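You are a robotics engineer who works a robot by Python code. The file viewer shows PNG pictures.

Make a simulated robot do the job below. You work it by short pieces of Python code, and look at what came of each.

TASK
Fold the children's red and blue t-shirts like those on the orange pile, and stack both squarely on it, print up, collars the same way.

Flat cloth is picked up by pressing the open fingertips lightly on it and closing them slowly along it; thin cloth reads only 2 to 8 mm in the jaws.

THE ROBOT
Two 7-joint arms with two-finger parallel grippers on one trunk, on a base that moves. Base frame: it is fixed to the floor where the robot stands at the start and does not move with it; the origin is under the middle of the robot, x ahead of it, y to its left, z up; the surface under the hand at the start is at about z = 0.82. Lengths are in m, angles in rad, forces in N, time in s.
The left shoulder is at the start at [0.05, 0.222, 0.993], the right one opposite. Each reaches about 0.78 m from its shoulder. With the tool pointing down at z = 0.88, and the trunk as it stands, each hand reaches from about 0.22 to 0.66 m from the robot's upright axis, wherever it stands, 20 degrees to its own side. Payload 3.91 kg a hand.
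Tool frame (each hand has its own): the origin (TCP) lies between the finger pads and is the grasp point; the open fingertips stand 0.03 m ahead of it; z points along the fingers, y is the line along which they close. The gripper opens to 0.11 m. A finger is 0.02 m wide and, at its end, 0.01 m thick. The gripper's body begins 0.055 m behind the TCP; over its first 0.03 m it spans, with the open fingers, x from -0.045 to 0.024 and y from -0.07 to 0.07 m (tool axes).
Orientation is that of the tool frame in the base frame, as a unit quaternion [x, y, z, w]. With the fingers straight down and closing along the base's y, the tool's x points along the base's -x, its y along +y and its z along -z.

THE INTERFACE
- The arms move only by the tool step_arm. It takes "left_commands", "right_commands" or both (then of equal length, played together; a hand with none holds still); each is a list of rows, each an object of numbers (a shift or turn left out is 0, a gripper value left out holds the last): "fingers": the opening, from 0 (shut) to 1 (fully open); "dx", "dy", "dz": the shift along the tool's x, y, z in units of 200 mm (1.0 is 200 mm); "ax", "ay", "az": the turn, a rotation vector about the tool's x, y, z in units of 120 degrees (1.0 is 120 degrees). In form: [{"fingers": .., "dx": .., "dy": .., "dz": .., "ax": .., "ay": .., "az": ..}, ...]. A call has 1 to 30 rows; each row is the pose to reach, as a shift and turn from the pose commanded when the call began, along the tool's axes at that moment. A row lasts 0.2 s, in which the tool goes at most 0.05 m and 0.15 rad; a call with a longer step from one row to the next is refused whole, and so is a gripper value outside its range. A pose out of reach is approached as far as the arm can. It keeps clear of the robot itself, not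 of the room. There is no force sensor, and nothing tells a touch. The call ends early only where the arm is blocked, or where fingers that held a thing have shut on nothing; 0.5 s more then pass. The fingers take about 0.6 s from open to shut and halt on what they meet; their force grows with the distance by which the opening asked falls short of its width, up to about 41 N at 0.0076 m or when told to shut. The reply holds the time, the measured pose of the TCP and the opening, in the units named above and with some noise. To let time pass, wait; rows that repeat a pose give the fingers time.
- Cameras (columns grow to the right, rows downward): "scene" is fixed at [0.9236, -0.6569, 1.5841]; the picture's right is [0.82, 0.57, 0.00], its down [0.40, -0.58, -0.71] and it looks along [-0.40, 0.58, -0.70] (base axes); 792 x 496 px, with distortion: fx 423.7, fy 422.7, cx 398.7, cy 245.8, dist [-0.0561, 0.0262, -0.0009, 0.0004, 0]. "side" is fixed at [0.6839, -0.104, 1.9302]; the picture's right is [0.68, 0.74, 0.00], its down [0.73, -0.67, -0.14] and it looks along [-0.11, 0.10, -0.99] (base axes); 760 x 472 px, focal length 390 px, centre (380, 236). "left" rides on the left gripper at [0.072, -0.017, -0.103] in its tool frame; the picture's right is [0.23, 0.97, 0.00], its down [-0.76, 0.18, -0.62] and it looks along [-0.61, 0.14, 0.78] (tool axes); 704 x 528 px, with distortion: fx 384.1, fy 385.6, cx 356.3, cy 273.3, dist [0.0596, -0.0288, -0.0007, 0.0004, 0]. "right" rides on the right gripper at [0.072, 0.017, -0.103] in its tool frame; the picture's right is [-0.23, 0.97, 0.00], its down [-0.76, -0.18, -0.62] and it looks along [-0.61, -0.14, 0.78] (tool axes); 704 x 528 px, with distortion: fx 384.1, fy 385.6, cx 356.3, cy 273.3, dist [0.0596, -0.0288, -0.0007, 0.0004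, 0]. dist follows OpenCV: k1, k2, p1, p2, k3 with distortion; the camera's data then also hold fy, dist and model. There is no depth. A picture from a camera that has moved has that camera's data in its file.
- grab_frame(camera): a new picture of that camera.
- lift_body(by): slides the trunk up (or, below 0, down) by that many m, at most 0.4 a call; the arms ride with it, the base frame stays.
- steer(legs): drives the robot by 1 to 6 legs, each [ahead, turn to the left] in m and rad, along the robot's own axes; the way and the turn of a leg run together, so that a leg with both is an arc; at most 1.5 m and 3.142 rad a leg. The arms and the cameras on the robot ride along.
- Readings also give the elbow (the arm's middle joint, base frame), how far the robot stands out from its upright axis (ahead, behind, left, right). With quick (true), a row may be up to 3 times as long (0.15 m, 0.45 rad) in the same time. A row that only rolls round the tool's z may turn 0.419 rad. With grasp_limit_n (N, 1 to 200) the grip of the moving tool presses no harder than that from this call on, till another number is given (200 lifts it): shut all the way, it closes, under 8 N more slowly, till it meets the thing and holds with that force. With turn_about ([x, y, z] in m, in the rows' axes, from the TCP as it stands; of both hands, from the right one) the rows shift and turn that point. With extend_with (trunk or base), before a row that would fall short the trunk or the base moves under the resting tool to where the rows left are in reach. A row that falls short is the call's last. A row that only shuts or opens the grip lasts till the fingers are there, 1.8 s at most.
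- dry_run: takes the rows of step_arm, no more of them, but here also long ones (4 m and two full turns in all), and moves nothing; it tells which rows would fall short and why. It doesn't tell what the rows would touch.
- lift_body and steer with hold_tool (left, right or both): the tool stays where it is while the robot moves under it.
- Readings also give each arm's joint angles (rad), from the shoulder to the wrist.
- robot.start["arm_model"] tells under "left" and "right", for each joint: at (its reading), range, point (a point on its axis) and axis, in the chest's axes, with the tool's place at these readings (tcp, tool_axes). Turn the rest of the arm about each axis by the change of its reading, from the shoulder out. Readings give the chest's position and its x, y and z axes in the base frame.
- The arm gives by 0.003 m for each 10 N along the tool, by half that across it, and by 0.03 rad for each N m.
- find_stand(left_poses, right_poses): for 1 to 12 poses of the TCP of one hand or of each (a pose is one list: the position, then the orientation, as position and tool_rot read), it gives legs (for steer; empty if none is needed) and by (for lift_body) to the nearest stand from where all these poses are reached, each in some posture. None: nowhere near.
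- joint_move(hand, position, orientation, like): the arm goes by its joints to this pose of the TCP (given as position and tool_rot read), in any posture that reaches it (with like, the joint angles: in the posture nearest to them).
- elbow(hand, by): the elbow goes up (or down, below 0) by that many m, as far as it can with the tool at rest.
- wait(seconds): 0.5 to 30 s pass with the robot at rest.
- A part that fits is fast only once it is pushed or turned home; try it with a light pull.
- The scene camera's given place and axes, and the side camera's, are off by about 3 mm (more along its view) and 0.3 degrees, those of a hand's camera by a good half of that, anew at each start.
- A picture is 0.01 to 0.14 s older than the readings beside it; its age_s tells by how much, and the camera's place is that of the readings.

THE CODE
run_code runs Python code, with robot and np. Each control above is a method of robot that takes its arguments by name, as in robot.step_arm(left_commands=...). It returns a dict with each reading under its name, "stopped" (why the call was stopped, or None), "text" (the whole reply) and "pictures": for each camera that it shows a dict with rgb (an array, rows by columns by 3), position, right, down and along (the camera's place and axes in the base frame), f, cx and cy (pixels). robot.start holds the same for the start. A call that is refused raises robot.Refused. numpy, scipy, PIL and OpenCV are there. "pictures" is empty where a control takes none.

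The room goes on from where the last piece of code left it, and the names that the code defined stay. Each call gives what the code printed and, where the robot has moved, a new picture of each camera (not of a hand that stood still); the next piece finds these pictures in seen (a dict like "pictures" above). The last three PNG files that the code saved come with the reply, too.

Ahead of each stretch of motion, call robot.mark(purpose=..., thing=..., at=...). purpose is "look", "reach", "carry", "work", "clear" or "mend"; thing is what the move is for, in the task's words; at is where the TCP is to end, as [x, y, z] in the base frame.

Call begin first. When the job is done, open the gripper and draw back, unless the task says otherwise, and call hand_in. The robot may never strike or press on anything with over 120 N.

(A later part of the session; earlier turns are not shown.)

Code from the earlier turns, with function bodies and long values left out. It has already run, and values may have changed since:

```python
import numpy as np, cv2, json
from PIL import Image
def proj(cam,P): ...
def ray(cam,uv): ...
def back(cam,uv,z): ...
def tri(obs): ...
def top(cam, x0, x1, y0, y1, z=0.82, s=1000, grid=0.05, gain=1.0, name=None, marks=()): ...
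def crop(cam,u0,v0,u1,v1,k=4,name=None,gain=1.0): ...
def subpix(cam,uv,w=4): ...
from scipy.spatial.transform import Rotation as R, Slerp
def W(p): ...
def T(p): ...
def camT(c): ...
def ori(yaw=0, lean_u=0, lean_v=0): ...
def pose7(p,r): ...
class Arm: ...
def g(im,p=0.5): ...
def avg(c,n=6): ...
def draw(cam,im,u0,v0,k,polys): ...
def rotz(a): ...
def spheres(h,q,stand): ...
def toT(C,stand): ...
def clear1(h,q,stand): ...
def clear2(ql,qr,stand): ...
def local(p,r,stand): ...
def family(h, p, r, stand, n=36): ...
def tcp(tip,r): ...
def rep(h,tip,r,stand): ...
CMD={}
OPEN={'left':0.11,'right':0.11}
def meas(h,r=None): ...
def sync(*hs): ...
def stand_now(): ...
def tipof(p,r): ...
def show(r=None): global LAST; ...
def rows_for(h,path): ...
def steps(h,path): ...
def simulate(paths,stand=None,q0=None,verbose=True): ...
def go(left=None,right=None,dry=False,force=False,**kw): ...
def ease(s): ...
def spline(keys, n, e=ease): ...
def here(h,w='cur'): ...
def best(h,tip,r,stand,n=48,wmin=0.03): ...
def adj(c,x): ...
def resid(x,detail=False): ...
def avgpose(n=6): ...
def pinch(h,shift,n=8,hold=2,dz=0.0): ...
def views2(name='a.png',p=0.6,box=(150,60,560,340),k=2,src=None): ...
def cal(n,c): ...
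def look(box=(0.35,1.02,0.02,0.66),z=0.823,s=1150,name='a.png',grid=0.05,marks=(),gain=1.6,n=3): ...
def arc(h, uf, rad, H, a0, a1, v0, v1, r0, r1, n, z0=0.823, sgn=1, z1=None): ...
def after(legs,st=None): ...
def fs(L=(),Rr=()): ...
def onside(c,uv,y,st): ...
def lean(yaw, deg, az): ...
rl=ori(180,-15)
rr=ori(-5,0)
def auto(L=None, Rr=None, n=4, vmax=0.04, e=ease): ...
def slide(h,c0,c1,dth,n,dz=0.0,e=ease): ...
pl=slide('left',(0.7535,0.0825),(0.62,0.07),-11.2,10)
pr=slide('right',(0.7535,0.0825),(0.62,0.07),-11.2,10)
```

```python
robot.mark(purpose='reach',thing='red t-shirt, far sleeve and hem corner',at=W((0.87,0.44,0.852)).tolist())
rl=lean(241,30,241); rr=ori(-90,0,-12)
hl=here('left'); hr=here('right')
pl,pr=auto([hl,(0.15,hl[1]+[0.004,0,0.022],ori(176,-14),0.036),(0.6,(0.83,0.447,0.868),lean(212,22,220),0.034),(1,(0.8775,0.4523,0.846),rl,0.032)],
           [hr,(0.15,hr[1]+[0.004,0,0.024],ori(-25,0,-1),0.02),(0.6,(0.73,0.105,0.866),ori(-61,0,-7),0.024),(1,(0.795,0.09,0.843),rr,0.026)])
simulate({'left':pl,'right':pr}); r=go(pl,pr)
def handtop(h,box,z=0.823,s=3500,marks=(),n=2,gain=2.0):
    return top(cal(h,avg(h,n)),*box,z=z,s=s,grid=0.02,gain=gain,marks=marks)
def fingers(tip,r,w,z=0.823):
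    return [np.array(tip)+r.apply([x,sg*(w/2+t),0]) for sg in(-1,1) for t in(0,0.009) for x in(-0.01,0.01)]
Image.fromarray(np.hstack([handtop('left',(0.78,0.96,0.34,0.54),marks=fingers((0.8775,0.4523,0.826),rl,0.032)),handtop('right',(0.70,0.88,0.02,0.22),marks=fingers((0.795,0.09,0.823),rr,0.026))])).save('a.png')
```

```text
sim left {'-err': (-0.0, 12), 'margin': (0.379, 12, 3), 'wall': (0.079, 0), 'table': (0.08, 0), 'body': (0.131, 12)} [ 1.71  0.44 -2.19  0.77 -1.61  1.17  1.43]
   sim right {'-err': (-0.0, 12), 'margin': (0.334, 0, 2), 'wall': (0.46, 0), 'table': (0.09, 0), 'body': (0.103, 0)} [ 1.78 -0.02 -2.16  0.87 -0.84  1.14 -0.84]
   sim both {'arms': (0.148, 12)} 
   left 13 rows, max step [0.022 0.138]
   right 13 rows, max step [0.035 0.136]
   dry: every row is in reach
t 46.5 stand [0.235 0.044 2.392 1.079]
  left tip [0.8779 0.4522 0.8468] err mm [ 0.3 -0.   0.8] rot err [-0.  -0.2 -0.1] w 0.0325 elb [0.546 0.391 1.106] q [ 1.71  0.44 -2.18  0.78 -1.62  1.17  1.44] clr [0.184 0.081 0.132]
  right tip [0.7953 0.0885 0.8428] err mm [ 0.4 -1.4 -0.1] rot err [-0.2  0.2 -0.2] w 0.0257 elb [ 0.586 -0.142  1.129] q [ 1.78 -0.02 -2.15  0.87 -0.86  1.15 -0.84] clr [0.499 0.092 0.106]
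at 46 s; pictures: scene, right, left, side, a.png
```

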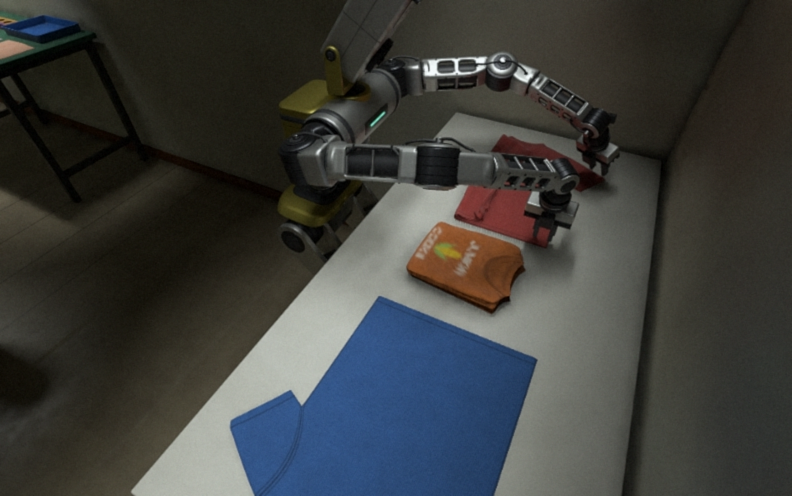

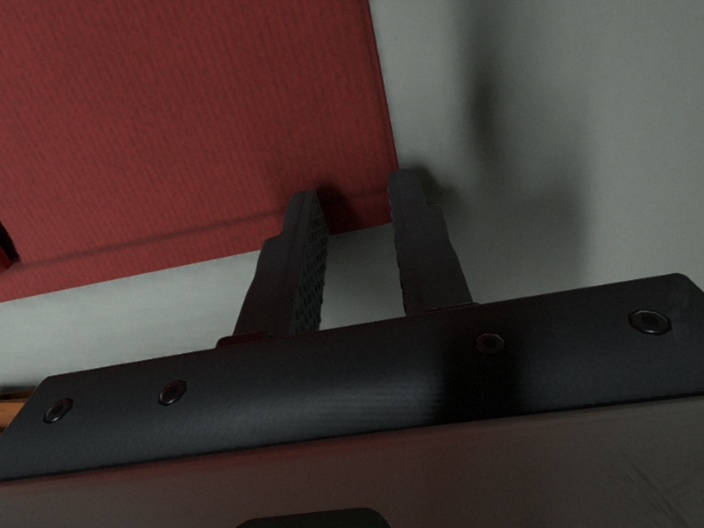

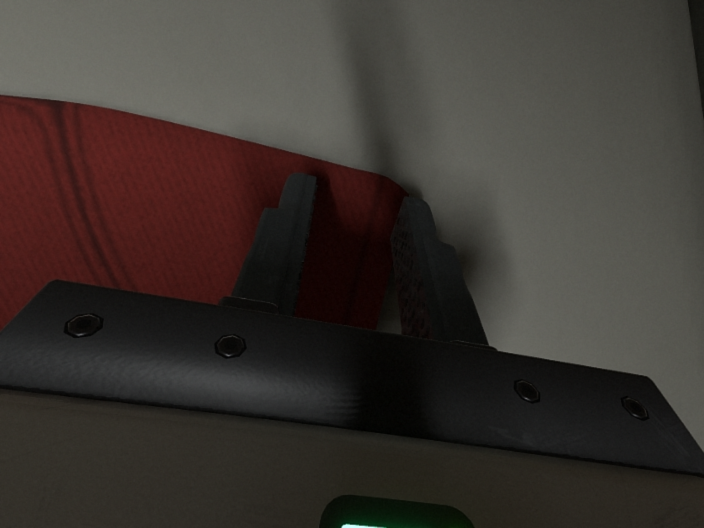

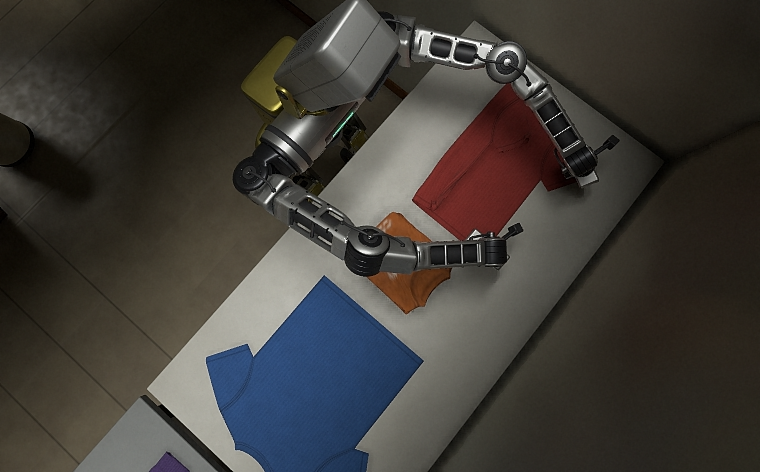

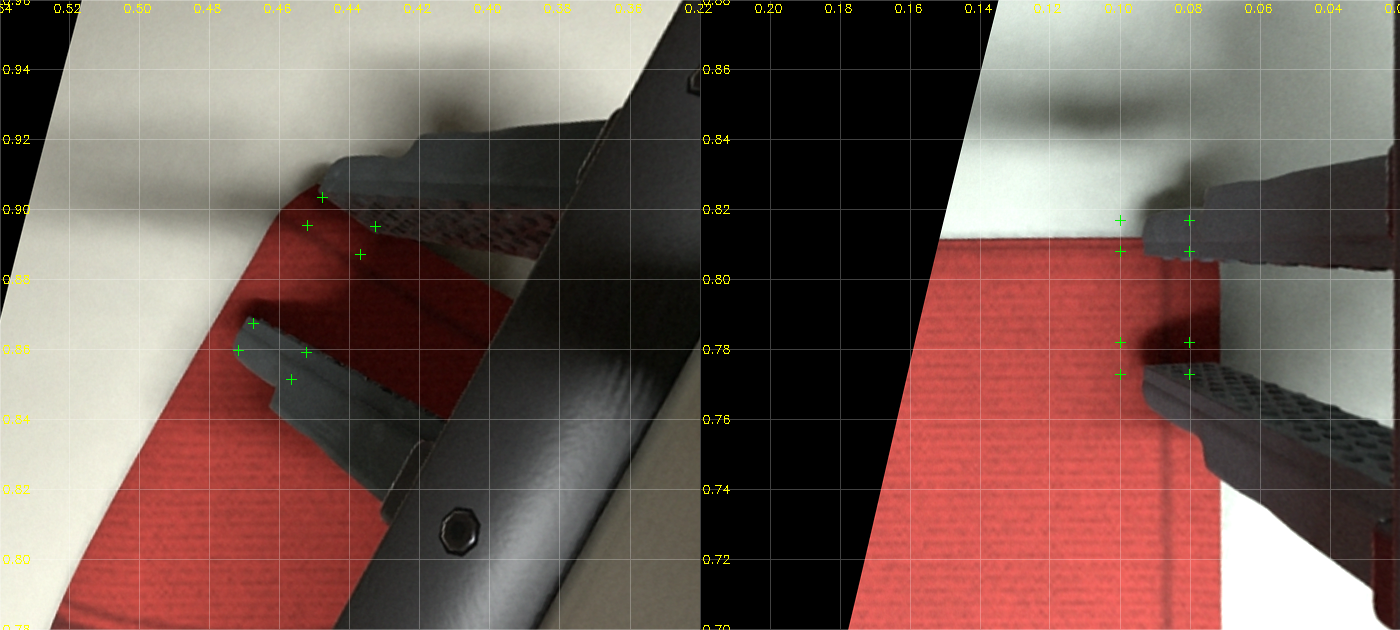

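```python
ZP=0.8206
def press_pinch(h,tip,r,shift,nd=3,n=7,hold=2):
    w=OPEN[h]; path=spline([here(h),(1,tip,r,w)],nd); p=path[-1][0]; path.append(path[-1])
    for i in range(1,n+1): path.append((p+np.array(shift,float)*i/n,r,w*(1-i/n)))
    return path+[path[-1]]*hold
pl=press_pinch('left',(0.8775,0.4523,ZP+0.005),rl,np.array([-0.875,0.485,0])*0.0135,n=6)
pr=press_pinch('right',(0.794,0.09,ZP+0.002),rr,(-0.0105,0,0),n=6)
r=go(pl,pr); views2(name='b.png');
```

```text
left 12 rows, max step [0.008 0.   ]
   right 12 rows, max step [0.008 0.   ]
   dry: every row is in reach
t 48.9 stand [0.234 0.044 2.398 1.079]
  left tip [0.8663 0.4585 0.8274] err mm [ 0.5 -0.2  1.8] rot err [-0.1 -0.  -0.2] w 0.0027 elb [0.54  0.403 1.103] q [ 1.7   0.49 -2.19  0.86 -1.65  1.14  1.48] clr [0.178 0.062 0.134]
  right tip [0.7839 0.0888 0.8244] err mm [ 0.3 -1.   1.9] rot err [-0.2 -0.2 -0.4] w 0.0037 elb [ 0.587 -0.149  1.126] q [ 1.77  0.   -2.16  0.96 -0.89  1.08 -0.79] clr [0.498 0.075 0.107]
at 49 s; pictures: scene, right, left, side, b.png
```

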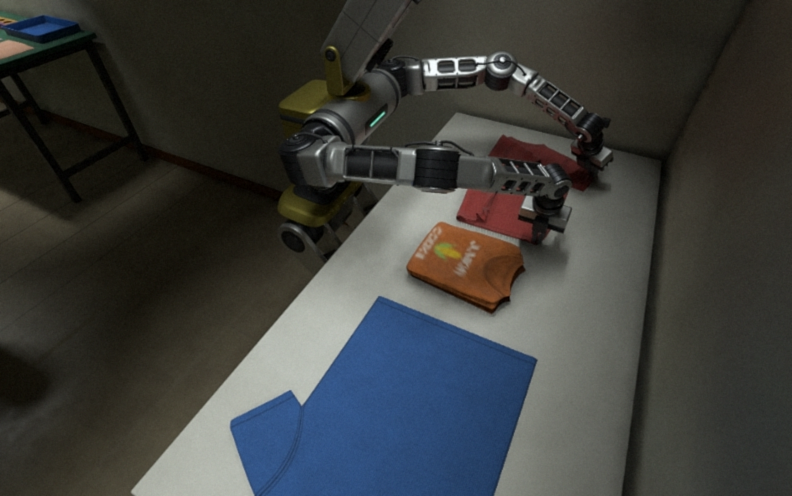

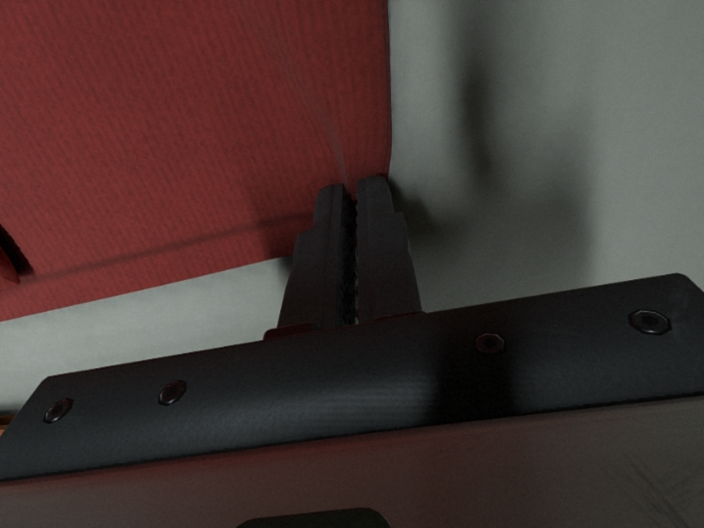

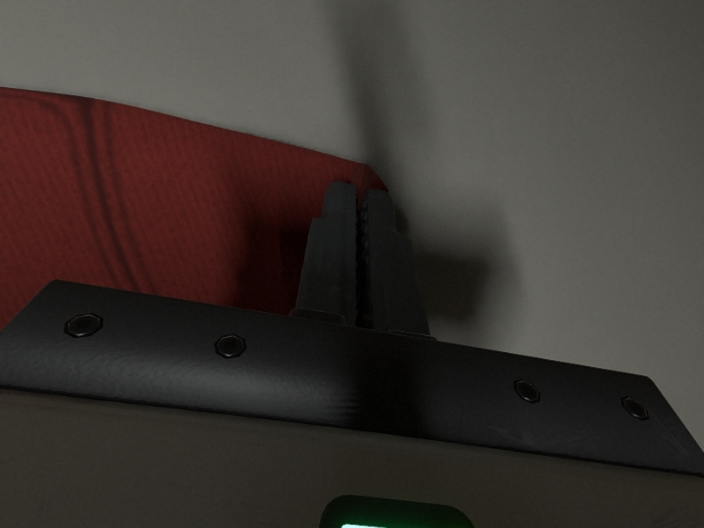

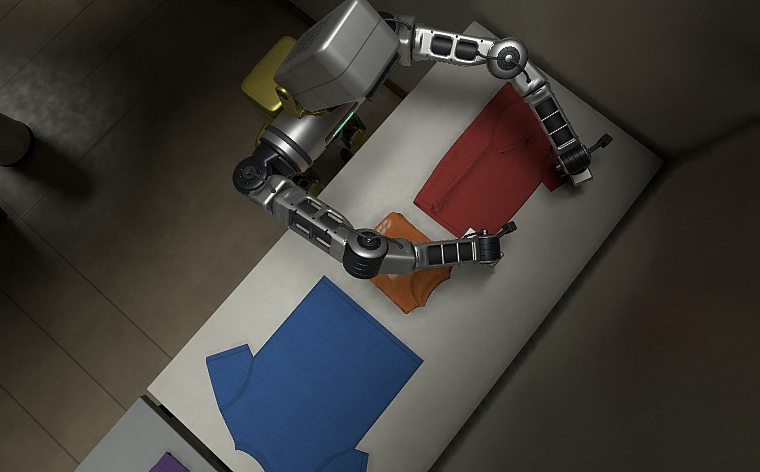

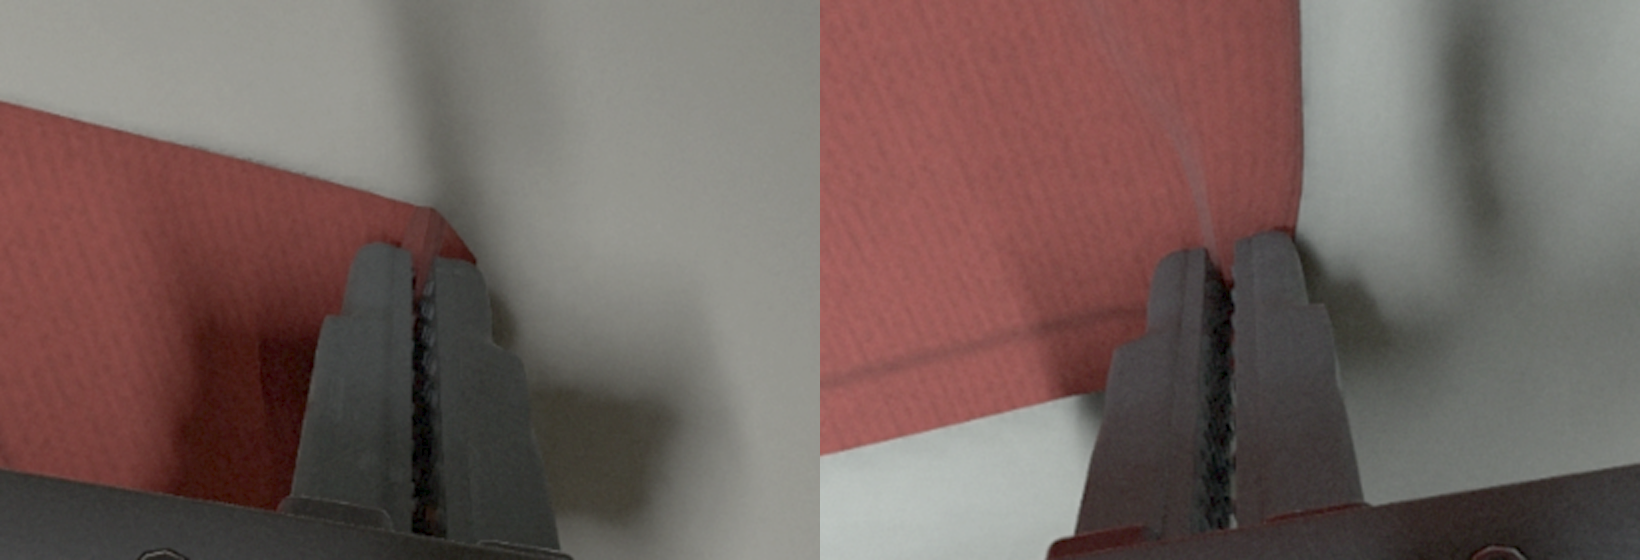

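```python
look();
```

```text
at 49 s; pictures: a.png
```

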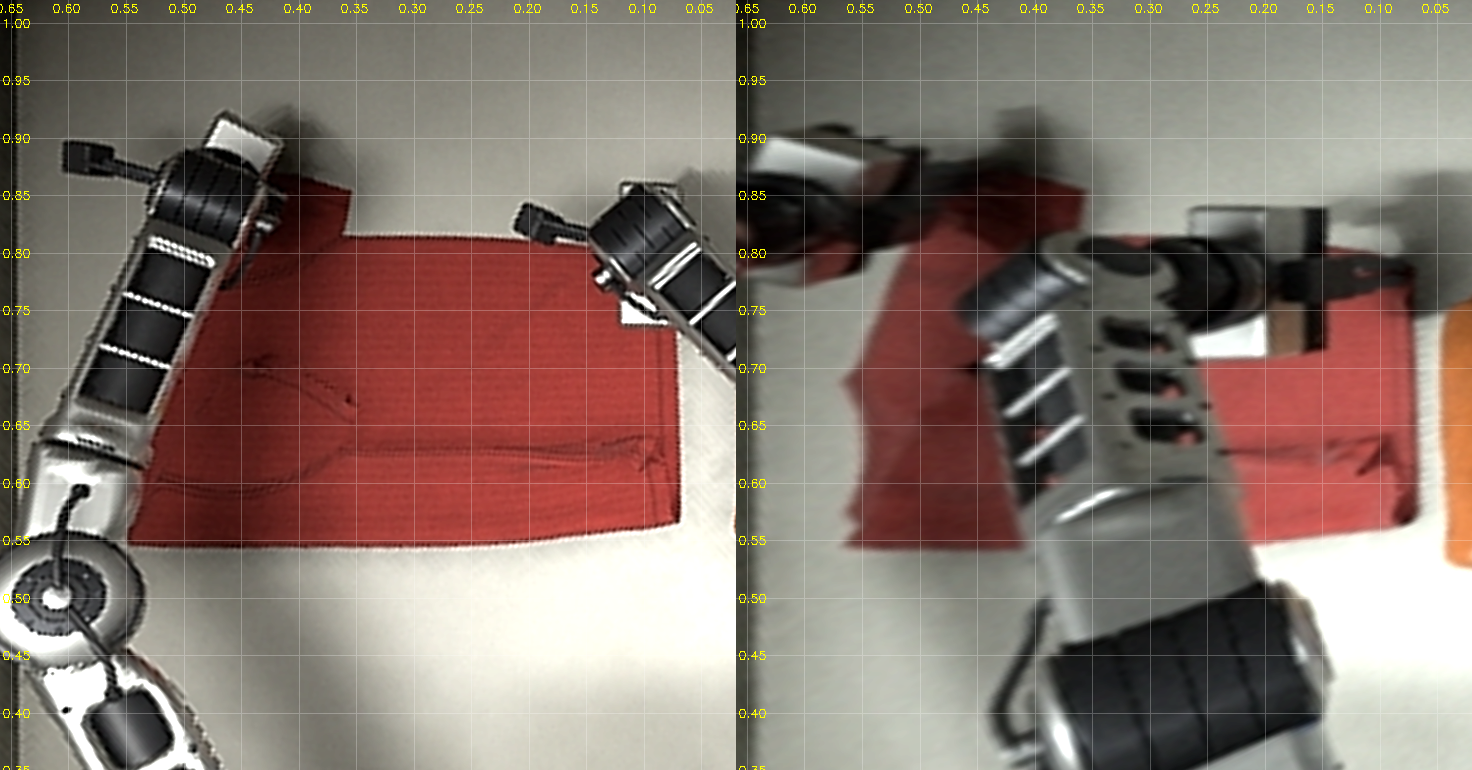

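```python
robot.mark(purpose='work',thing='red t-shirt, fold the far side in',at=W((0.62,0.45,0.87)).tolist())
rl1=R.from_euler('y',-22,degrees=True)*lean(290,24,290); rr1=ori(-90,-35,-8)
mid=lambda a,b,s:Slerp([0,1],R.concatenate([a,b]))(s)
rlm=mid(rl,rl1,.45); rrm=mid(rr,rr1,.45)
pl=arc('left',0.744,0.1218,0.108,0,80,0.4587,0.4587,rl,rlm,9,z0=0.8275,sgn=-1)
pr=arc('right',0.737,0.0465,0.043,0,80,0.09,0.09,rr,rrm,9,z0=0.8245,sgn=-1)
pl2=arc('left',0.744,0.1218,0.108,80,180,0.4587,0.4587,rlm,rl1,11,z0=0.8275,sgn=-1,z1=0.843)
pr2=arc('right',0.737,0.0465,0.043,80,180,0.09,0.09,rrm,rr1,11,z0=0.8245,sgn=-1,z1=0.835)
go(pl+pl2,pr+pr2,dry=True)
r=go(pl,pr)
```

```text
left 20 rows, max step [0.022 0.058]
   right 20 rows, max step [0.01  0.038]
   dry: every row is in reach
   sim left {'-err': (-0.0, 19), 'margin': (0.144, 19, 7), 'wall': (0.055, 19), 'table': (0.069, 19), 'body': (0.134, 0)} [ 2.15  1.25 -2.37  2.12 -1.99  1.41  2.86]
   sim right {'-err': (-0.0, 19), 'margin': (0.03, 16, 3), 'wall': (0.486, 18), 'table': (0.042, 19), 'body': (0.059, 17)} [ 2.34 -0.29 -2.52  1.93 -2.    0.52  0.93]
   sim both {'arms': (0.155, 0)} 
   left 9 rows, max step [0.022 0.058]
   right 9 rows, max step [0.009 0.038]
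   dry: every row is in reach
t 51.2 stand [0.235 0.044 2.392 1.08 ]
  left tip [0.765  0.4588 0.9349] err mm [-0.3  0.1  1. ] rot err [-0.1 -0.2  0. ] w 0.0027 elb [0.456 0.488 1.167] q [ 2.05  0.85 -2.13  1.51 -1.74  1.44  2.06] clr [0.116 0.165 0.15 ]
  right tip [0.7454 0.0891 0.8671] err mm [ 0.4 -0.7  0.3] rot err [-0.4  0.1 -0.1] w 0.0037 elb [ 0.565 -0.176  1.205] q [ 2.05  0.09 -2.23  1.51 -1.23  0.81 -0.28] clr [0.493 0.104 0.112]
at 51 s; pictures: scene, right, left, side
```

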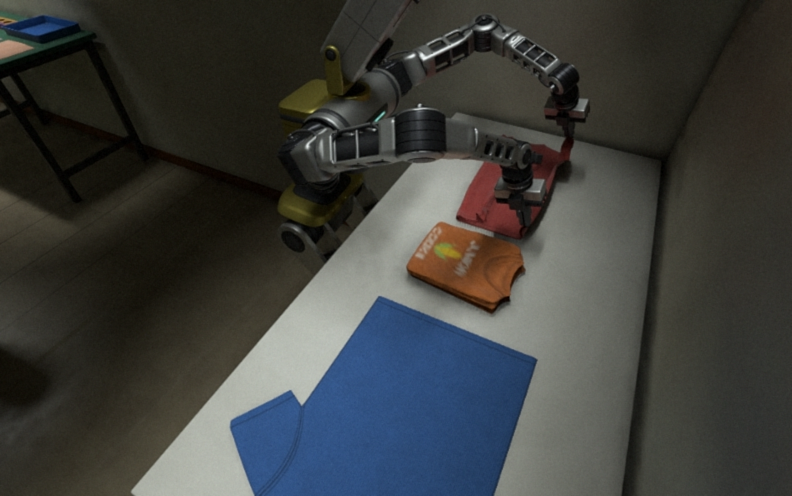

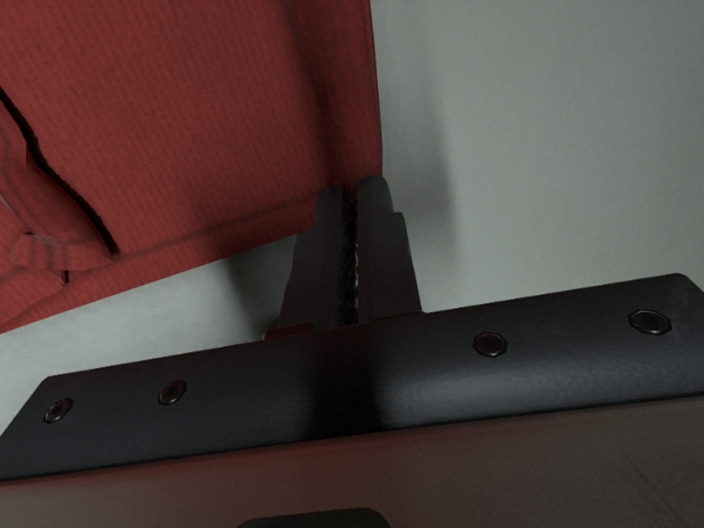

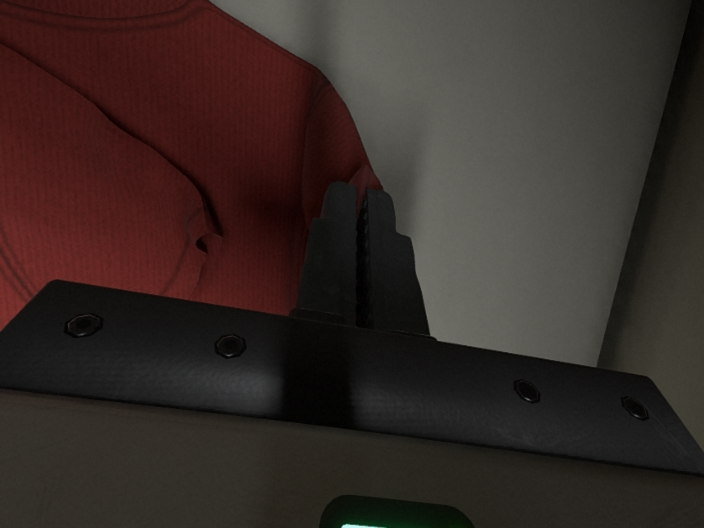

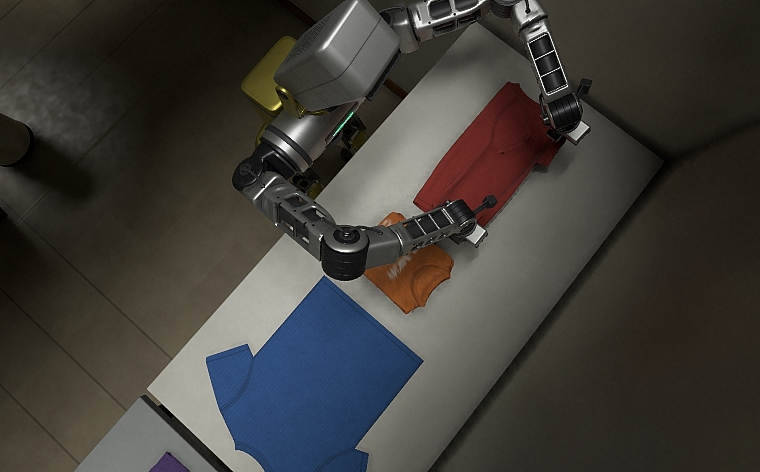

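```python
r=go(pl2,pr2); views2(box=(50,0,650,340),k=1.4,name='b.png'); look();
```

```text
left 11 rows, max step [0.022 0.058]
   right 11 rows, max step [0.01  0.038]
   dry: every row is in reach
t 54.1 stand [0.235 0.044 2.392 1.08 ]
  left tip [0.6229 0.4585 0.8433] err mm [ 0.5 -0.2  0.2] rot err [ 0.  -0.2 -0.1] w 0.0027 elb [0.358 0.554 1.103] q [ 1.92  1.3  -2.1   2.12 -2.04  1.48  2.82] clr [0.051 0.07  0.161]
  right tip [0.69   0.0889 0.8351] err mm [-0.5 -0.8  0.1] rot err [-0.2  0.  -0.4] w 0.0036 elb [ 0.561 -0.148  1.212] q [ 2.07 -0.01 -2.28  1.93 -2.06  0.89  0.66] clr [0.486 0.043 0.107]
at 55 s; pictures: scene, right, left, side, b.png, a.png
```

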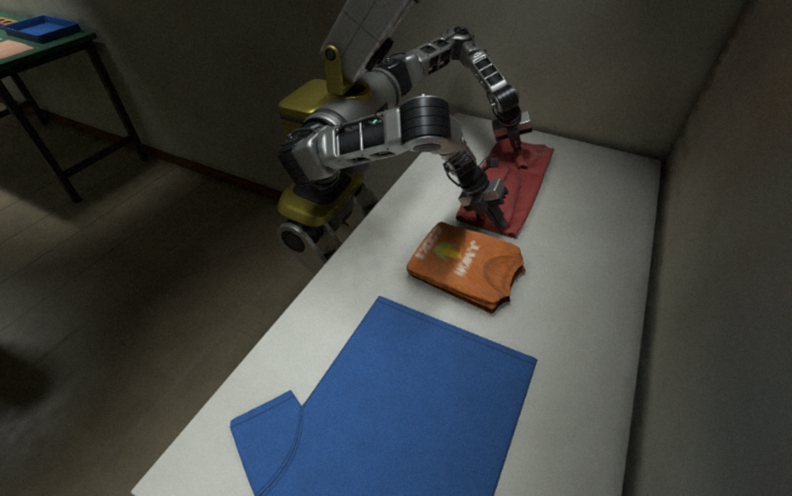

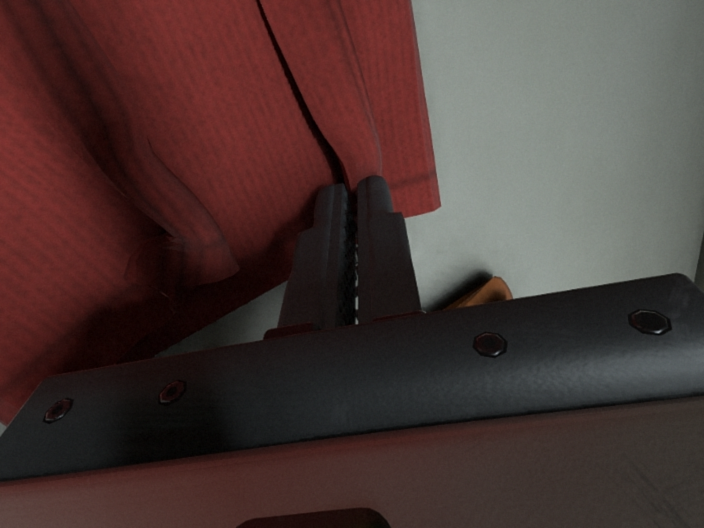

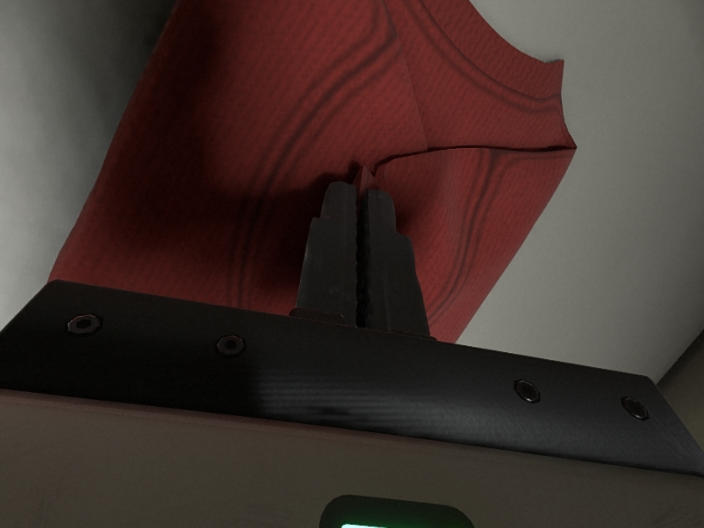

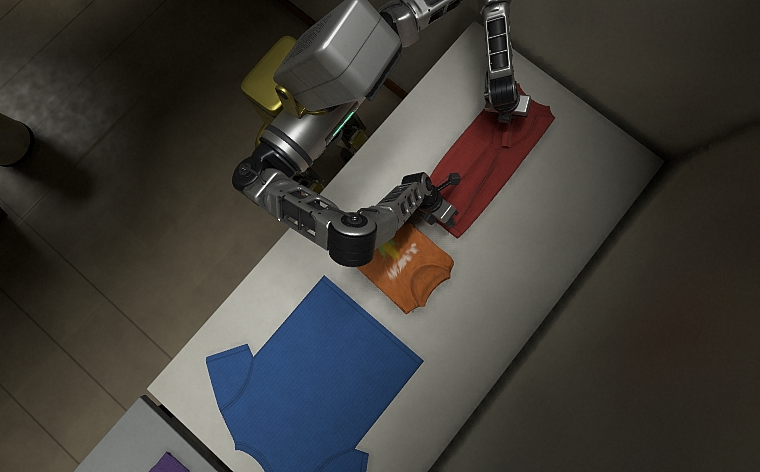

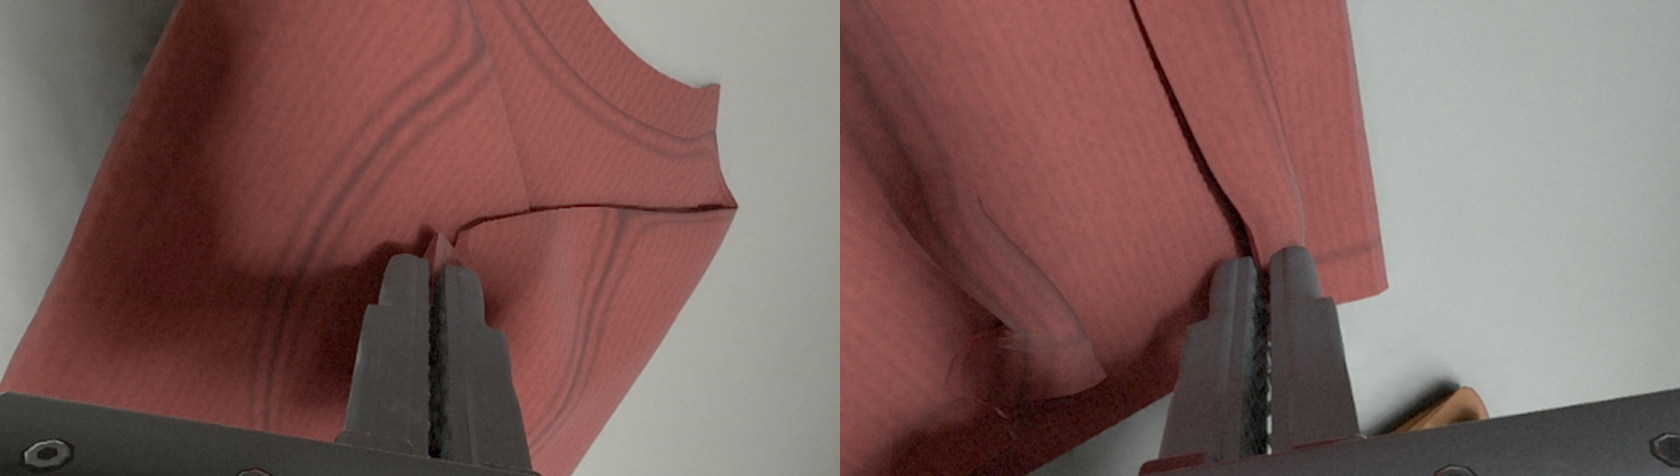

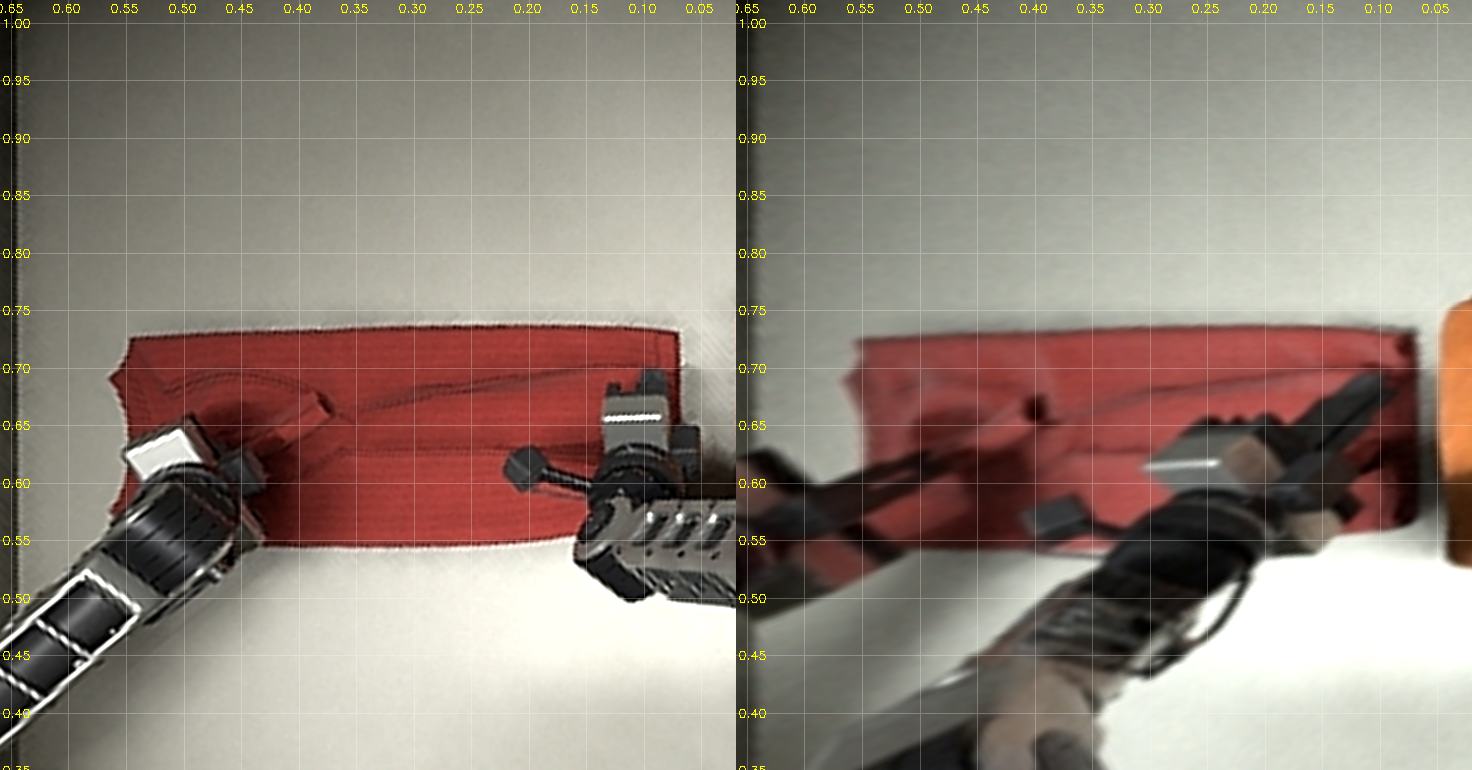

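```python
robot.mark(purpose='clear',thing='red t-shirt, far side',at=W((0.60,0.44,0.90)).tolist())
hl=here('left'); hr=here('right')
rl2=R.from_euler('y',-8,degrees=True)*lean(288,22,288); rl3=lean(275,12,285)
pl=spline([hl,(0.2,hl[1]+[-0.003,-0.001,0.001],rl1,0.014),(0.7,(0.597,0.449,0.845),rl2,0.02),(1,(0.592,0.447,0.875),rl3,0.024)],9,e=lambda s:s)
pr=spline([hr,(0.2,hr[1]+[-0.003,0,0.003],ori(-90,-32,-8),0.014),(0.7,(0.655,0.092,0.840),ori(-90,-12,-4),0.018),(1,(0.65,0.10,0.872),ori(-90,-3,0),0.024)],9,e=lambda s:s)
r=go(pl,pr); views2(box=(50,0,650,340),k=1.4,name='b.png'); look(box=(0.45,0.82,0.02,0.62),s=1400);
```

```text
left 9 rows, max step [0.016 0.117]
   right 9 rows, max step [0.017 0.079]
   dry: every row is in reach
t 57.4 stand [0.235 0.044 2.392 1.08 ]
  left tip [0.5927 0.4468 0.8752] err mm [ 0.7 -0.1  0.3] rot err [-0.3 -0.1  0.1] w 0.0228 elb [0.358 0.553 1.112] q [ 1.98  1.29 -2.    1.98 -1.62  1.65  2.27] clr [0.051 0.125 0.161]
  right tip [0.6493 0.0996 0.8721] err mm [-0.6 -0.4  0.1] rot err [-0.2  0.3  0. ] w 0.0247 elb [ 0.568 -0.16   1.196] q [ 2.    0.04 -2.03  1.57 -1.16  1.17 -0.18] clr [0.457 0.126 0.109]
at 57 s; pictures: scene, right, left, side, b.png, a.png
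```

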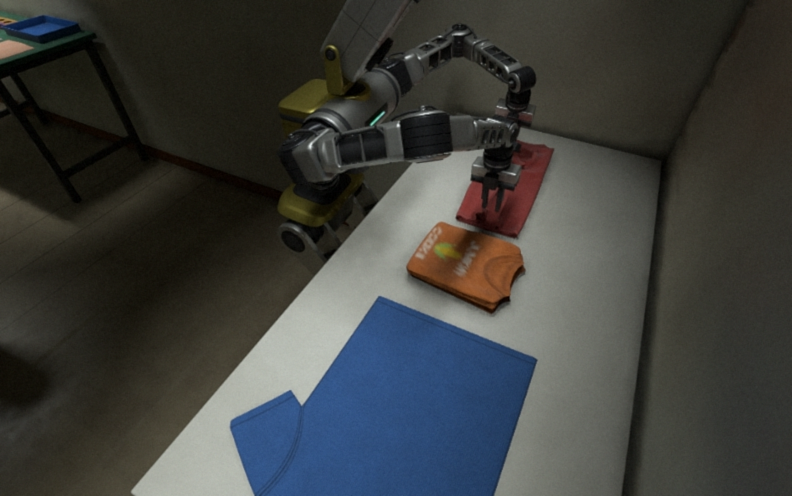

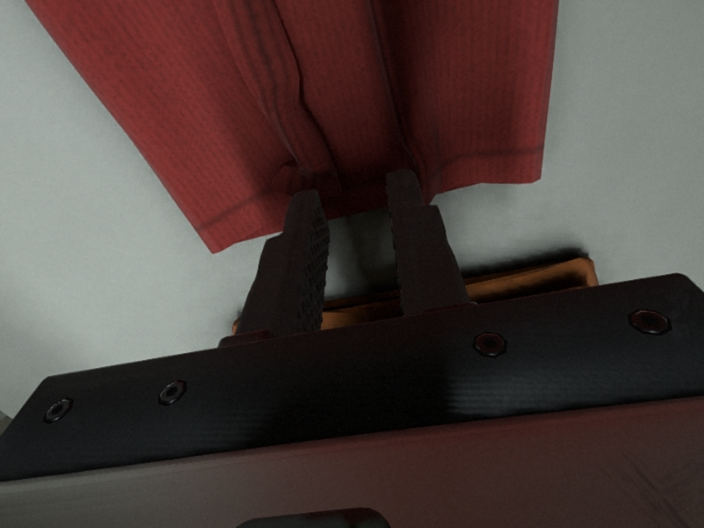

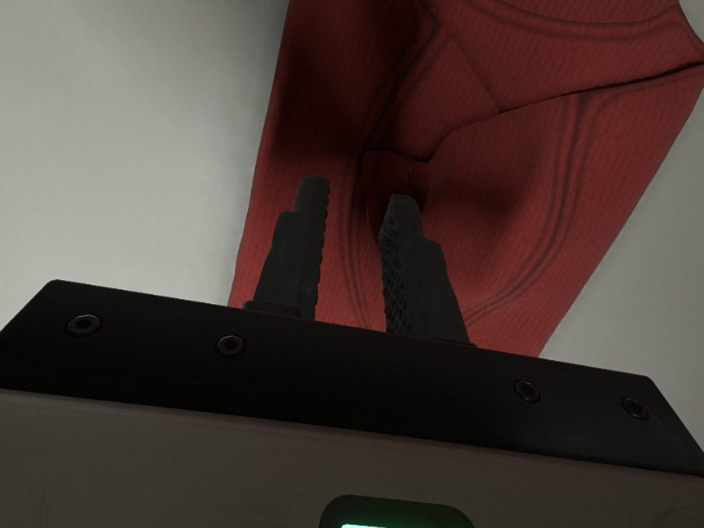

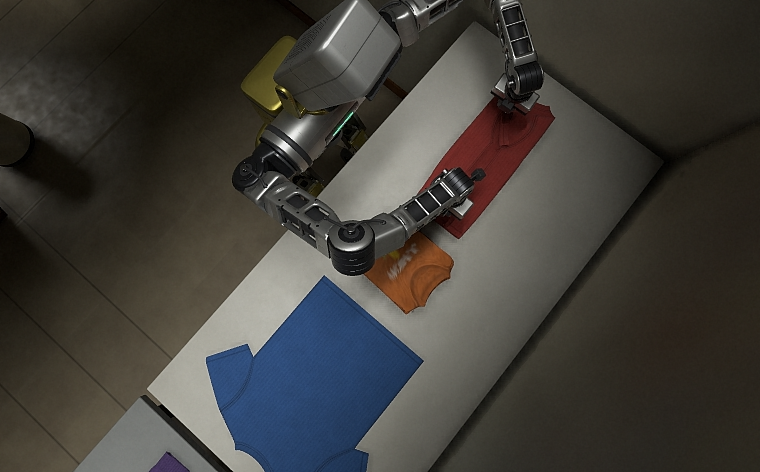

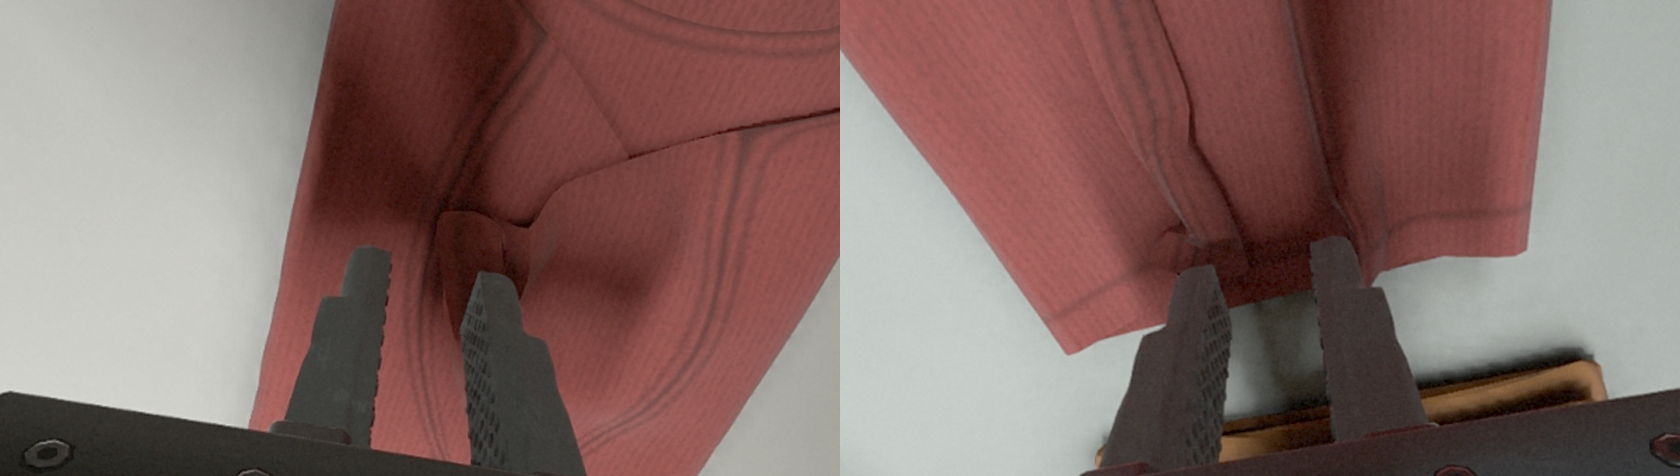

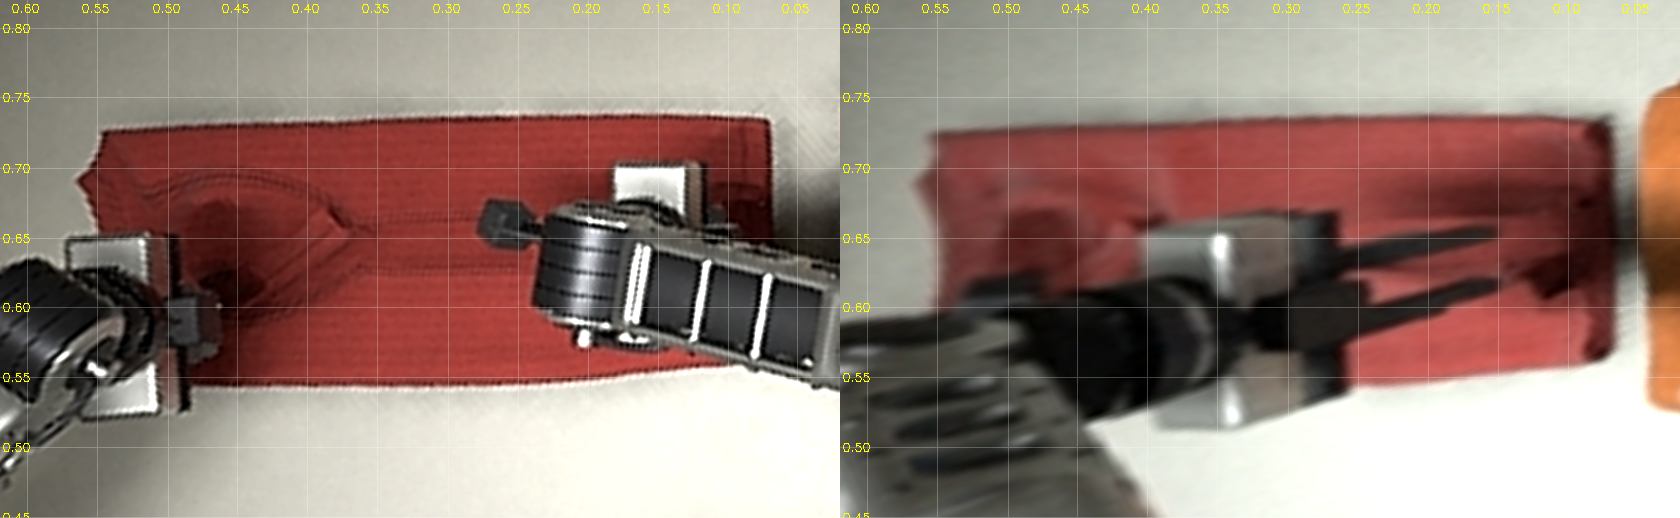

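```python
robot.mark(purpose='reach',thing='red t-shirt, middle of the folded strip',at=W((0.64,0.27,0.855)).tolist())
def tip_from_contact(c,r):
    # centre of the fingertips when their lower edge touches at c
    x=r.apply([1,0,0]); return np.array(c,float)+(0.01*x*np.sign(x[2]) if abs(x[2])>0.02 else 0)
hl=here('left'); hr=here('right')
rr=ori(-90,0,-26); C0=np.array([0.640,0.272,0.8245])
pl,pr=auto([hl,(0.5,(0.605,0.46,0.935),ori(236,0,-4),0.03),(1,(0.61,0.465,0.97),ori(197,0,0),0.036)],
           [hr,(0.6,(0.642,0.235,0.868),ori(-90,0,-19),0.10),(1,tip_from_contact(C0,rr),rr,0.105)],n=11)
simulate({'left':pl,'right':pr}); r=go(pl,pr)
```

```text
sim left {'-err': (-0.0, 11), 'margin': (0.215, 11, 6), 'wall': (0.048, 6), 'table': (0.133, 0), 'body': (0.161, 0)} [ 2.12  1.33 -1.86  1.76 -1.39  1.79  0.69]
   sim right {'-err': (-0.0, 11), 'margin': (0.19, 11, 2), 'wall': (0.345, 11), 'table': (0.068, 11), 'body': (0.093, 11)} [ 1.71 -0.21 -1.94  1.22 -1.2   0.81 -0.22]
   sim both {'arms': (0.088, 8)} 
   left 12 rows, max step [0.012 0.144]
   right 12 rows, max step [0.021 0.058]
   dry: every row is in reach
t 60.4 stand [0.235 0.044 2.392 1.08 ]
  left tip [0.6101 0.4647 0.9705] err mm [-0.  -0.3  0.5] rot err [ 0.  -0.2 -0.1] w 0.0366 elb [0.344 0.555 1.122] q [ 2.1   1.33 -1.82  1.76 -1.4   1.8   0.7 ] clr [0.049 0.182 0.162]
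  right tip [0.6406 0.2805 0.8287] err mm [ 0.6 -0.5 -0.1] rot err [-0.1 -0.1 -0.2] w 0.1027 elb [ 0.576 -0.083  1.112] q [ 1.71 -0.21 -1.94  1.22 -1.2   0.8  -0.22] clr [0.345 0.068 0.093]
at 60 s; pictures: scene, right, left, side
```

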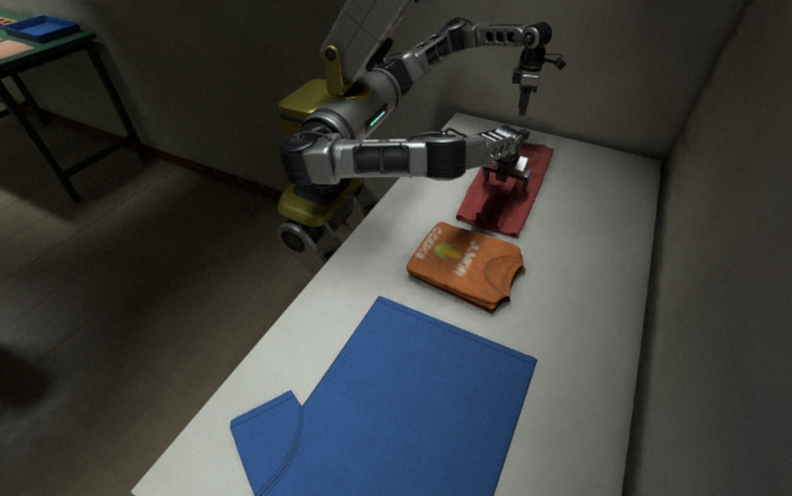

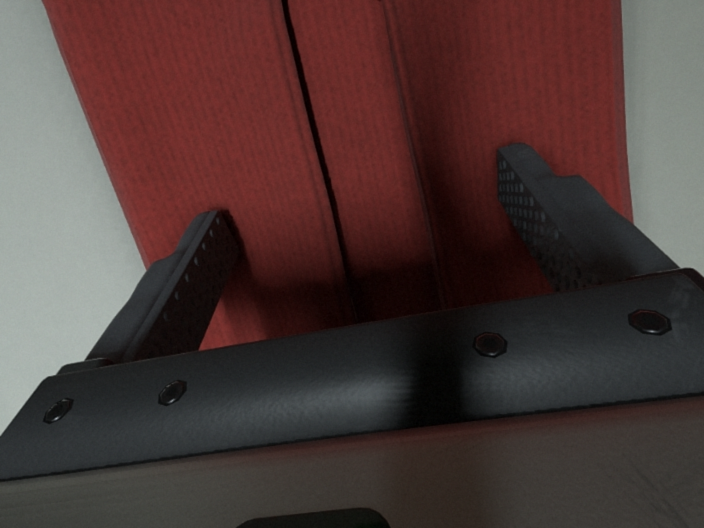

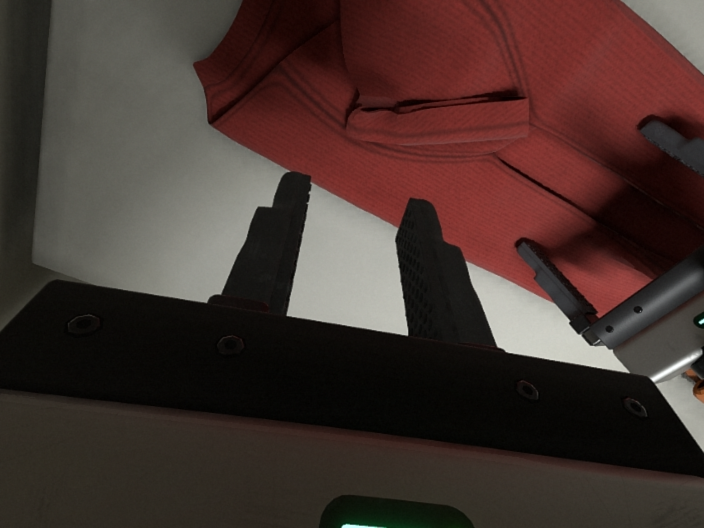

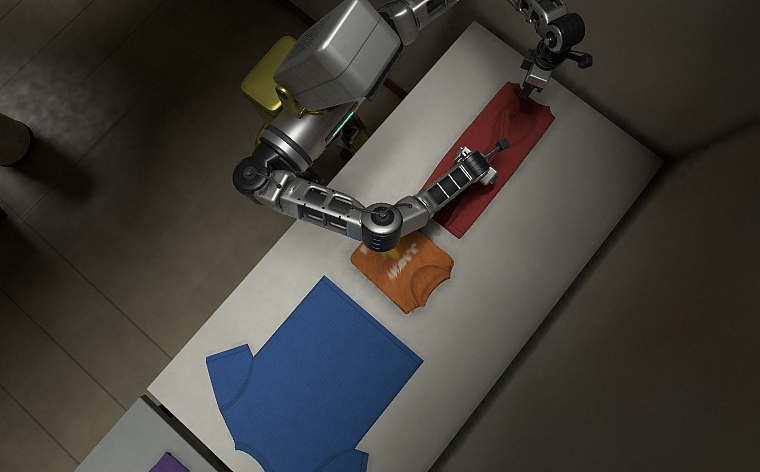

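```python
robot.mark(purpose='work',thing='red t-shirt, turn the strip collar toward me',at=W((0.65,0.135,0.855)).tolist())
def turnpath(th0,th1,n):
    out=[]
    for i in range(1,n+1):
        th=th0+(th1-th0)*ease(i/n); s=th/90
        cen=np.array([0.640-0.033*s,0.317-0.180*s**2.4,0.8226]); Q=R.from_euler('z',th,degrees=True)
        c=cen+Q.apply([0,0.272-0.317,0]); r=Q*ori(-90,0,-26+14*s)
        out.append((tcp(tip_from_contact(c,r),r),r,None))
    return out
p0=turnpath(0,0,1); pr=p0+turnpath(0,48,10)
pl=spline([here('left'),(1,(0.60,0.45,0.975),ori(135,0,6),0.036)],11)
pr2=turnpath(48,90,10); pl2=spline([(0,(0.60,0.45,0.975),ori(135,0,6),0.036),(1,(0.585,0.36,0.96),ori(90,0,18),0.036)],10)
go(pl+pl2,pr+pr2,dry=True)
r=go(pl,pr); look(box=(0.34,0.92,-0.05,0.62),s=1200);
```

```text
left 21 rows, max step [0.011 0.123]
   right 21 rows, max step [0.015 0.105]
   dry: every row is in reach
   sim left {'-err': (-0.0, 20), 'margin': (0.21, 0, 6), 'wall': (0.045, 17), 'table': (0.182, 0), 'body': (0.162, 5)} [ 2.01  1.38 -1.75  1.96 -1.13  1.6  -0.99]
   sim right {'-err': (-0.0, 20), 'margin': (0.042, 10, 2), 'wall': (0.34, 4), 'table': (0.066, 0), 'body': (0.082, 10)} [ 1.65 -0.06 -1.83  1.21 -1.2   1.42 -1.9 ]
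   sim both {'arms': (0.102, 0)} 
   left 11 rows, max step [0.002 0.123]
   right 11 rows, max step [0.005 0.105]
   dry: every row is in reach
t 63.1 stand [0.234 0.044 2.398 1.08 ]
  left tip [0.5997 0.4504 0.9754] err mm [-0.4  0.5  0.4] rot err [-0.1 -0.2  0. ] w 0.0366 elb [0.334 0.558 1.115] q [ 2.08  1.37 -1.78  1.78 -1.31  1.79 -0.38] clr [0.046 0.182 0.162]
  right tip [0.6492 0.2538 0.8271] err mm [0.4 0.2 1.3] rot err [ 0.1  0.2 -0.6] w 0.1056 elb [ 0.56  -0.043  1.074] q [ 1.56 -0.36 -1.78  0.74 -1.1   1.34 -1.33] clr [0.361 0.072 0.082]
at 63 s; pictures: scene, right, left, side, a.png
```

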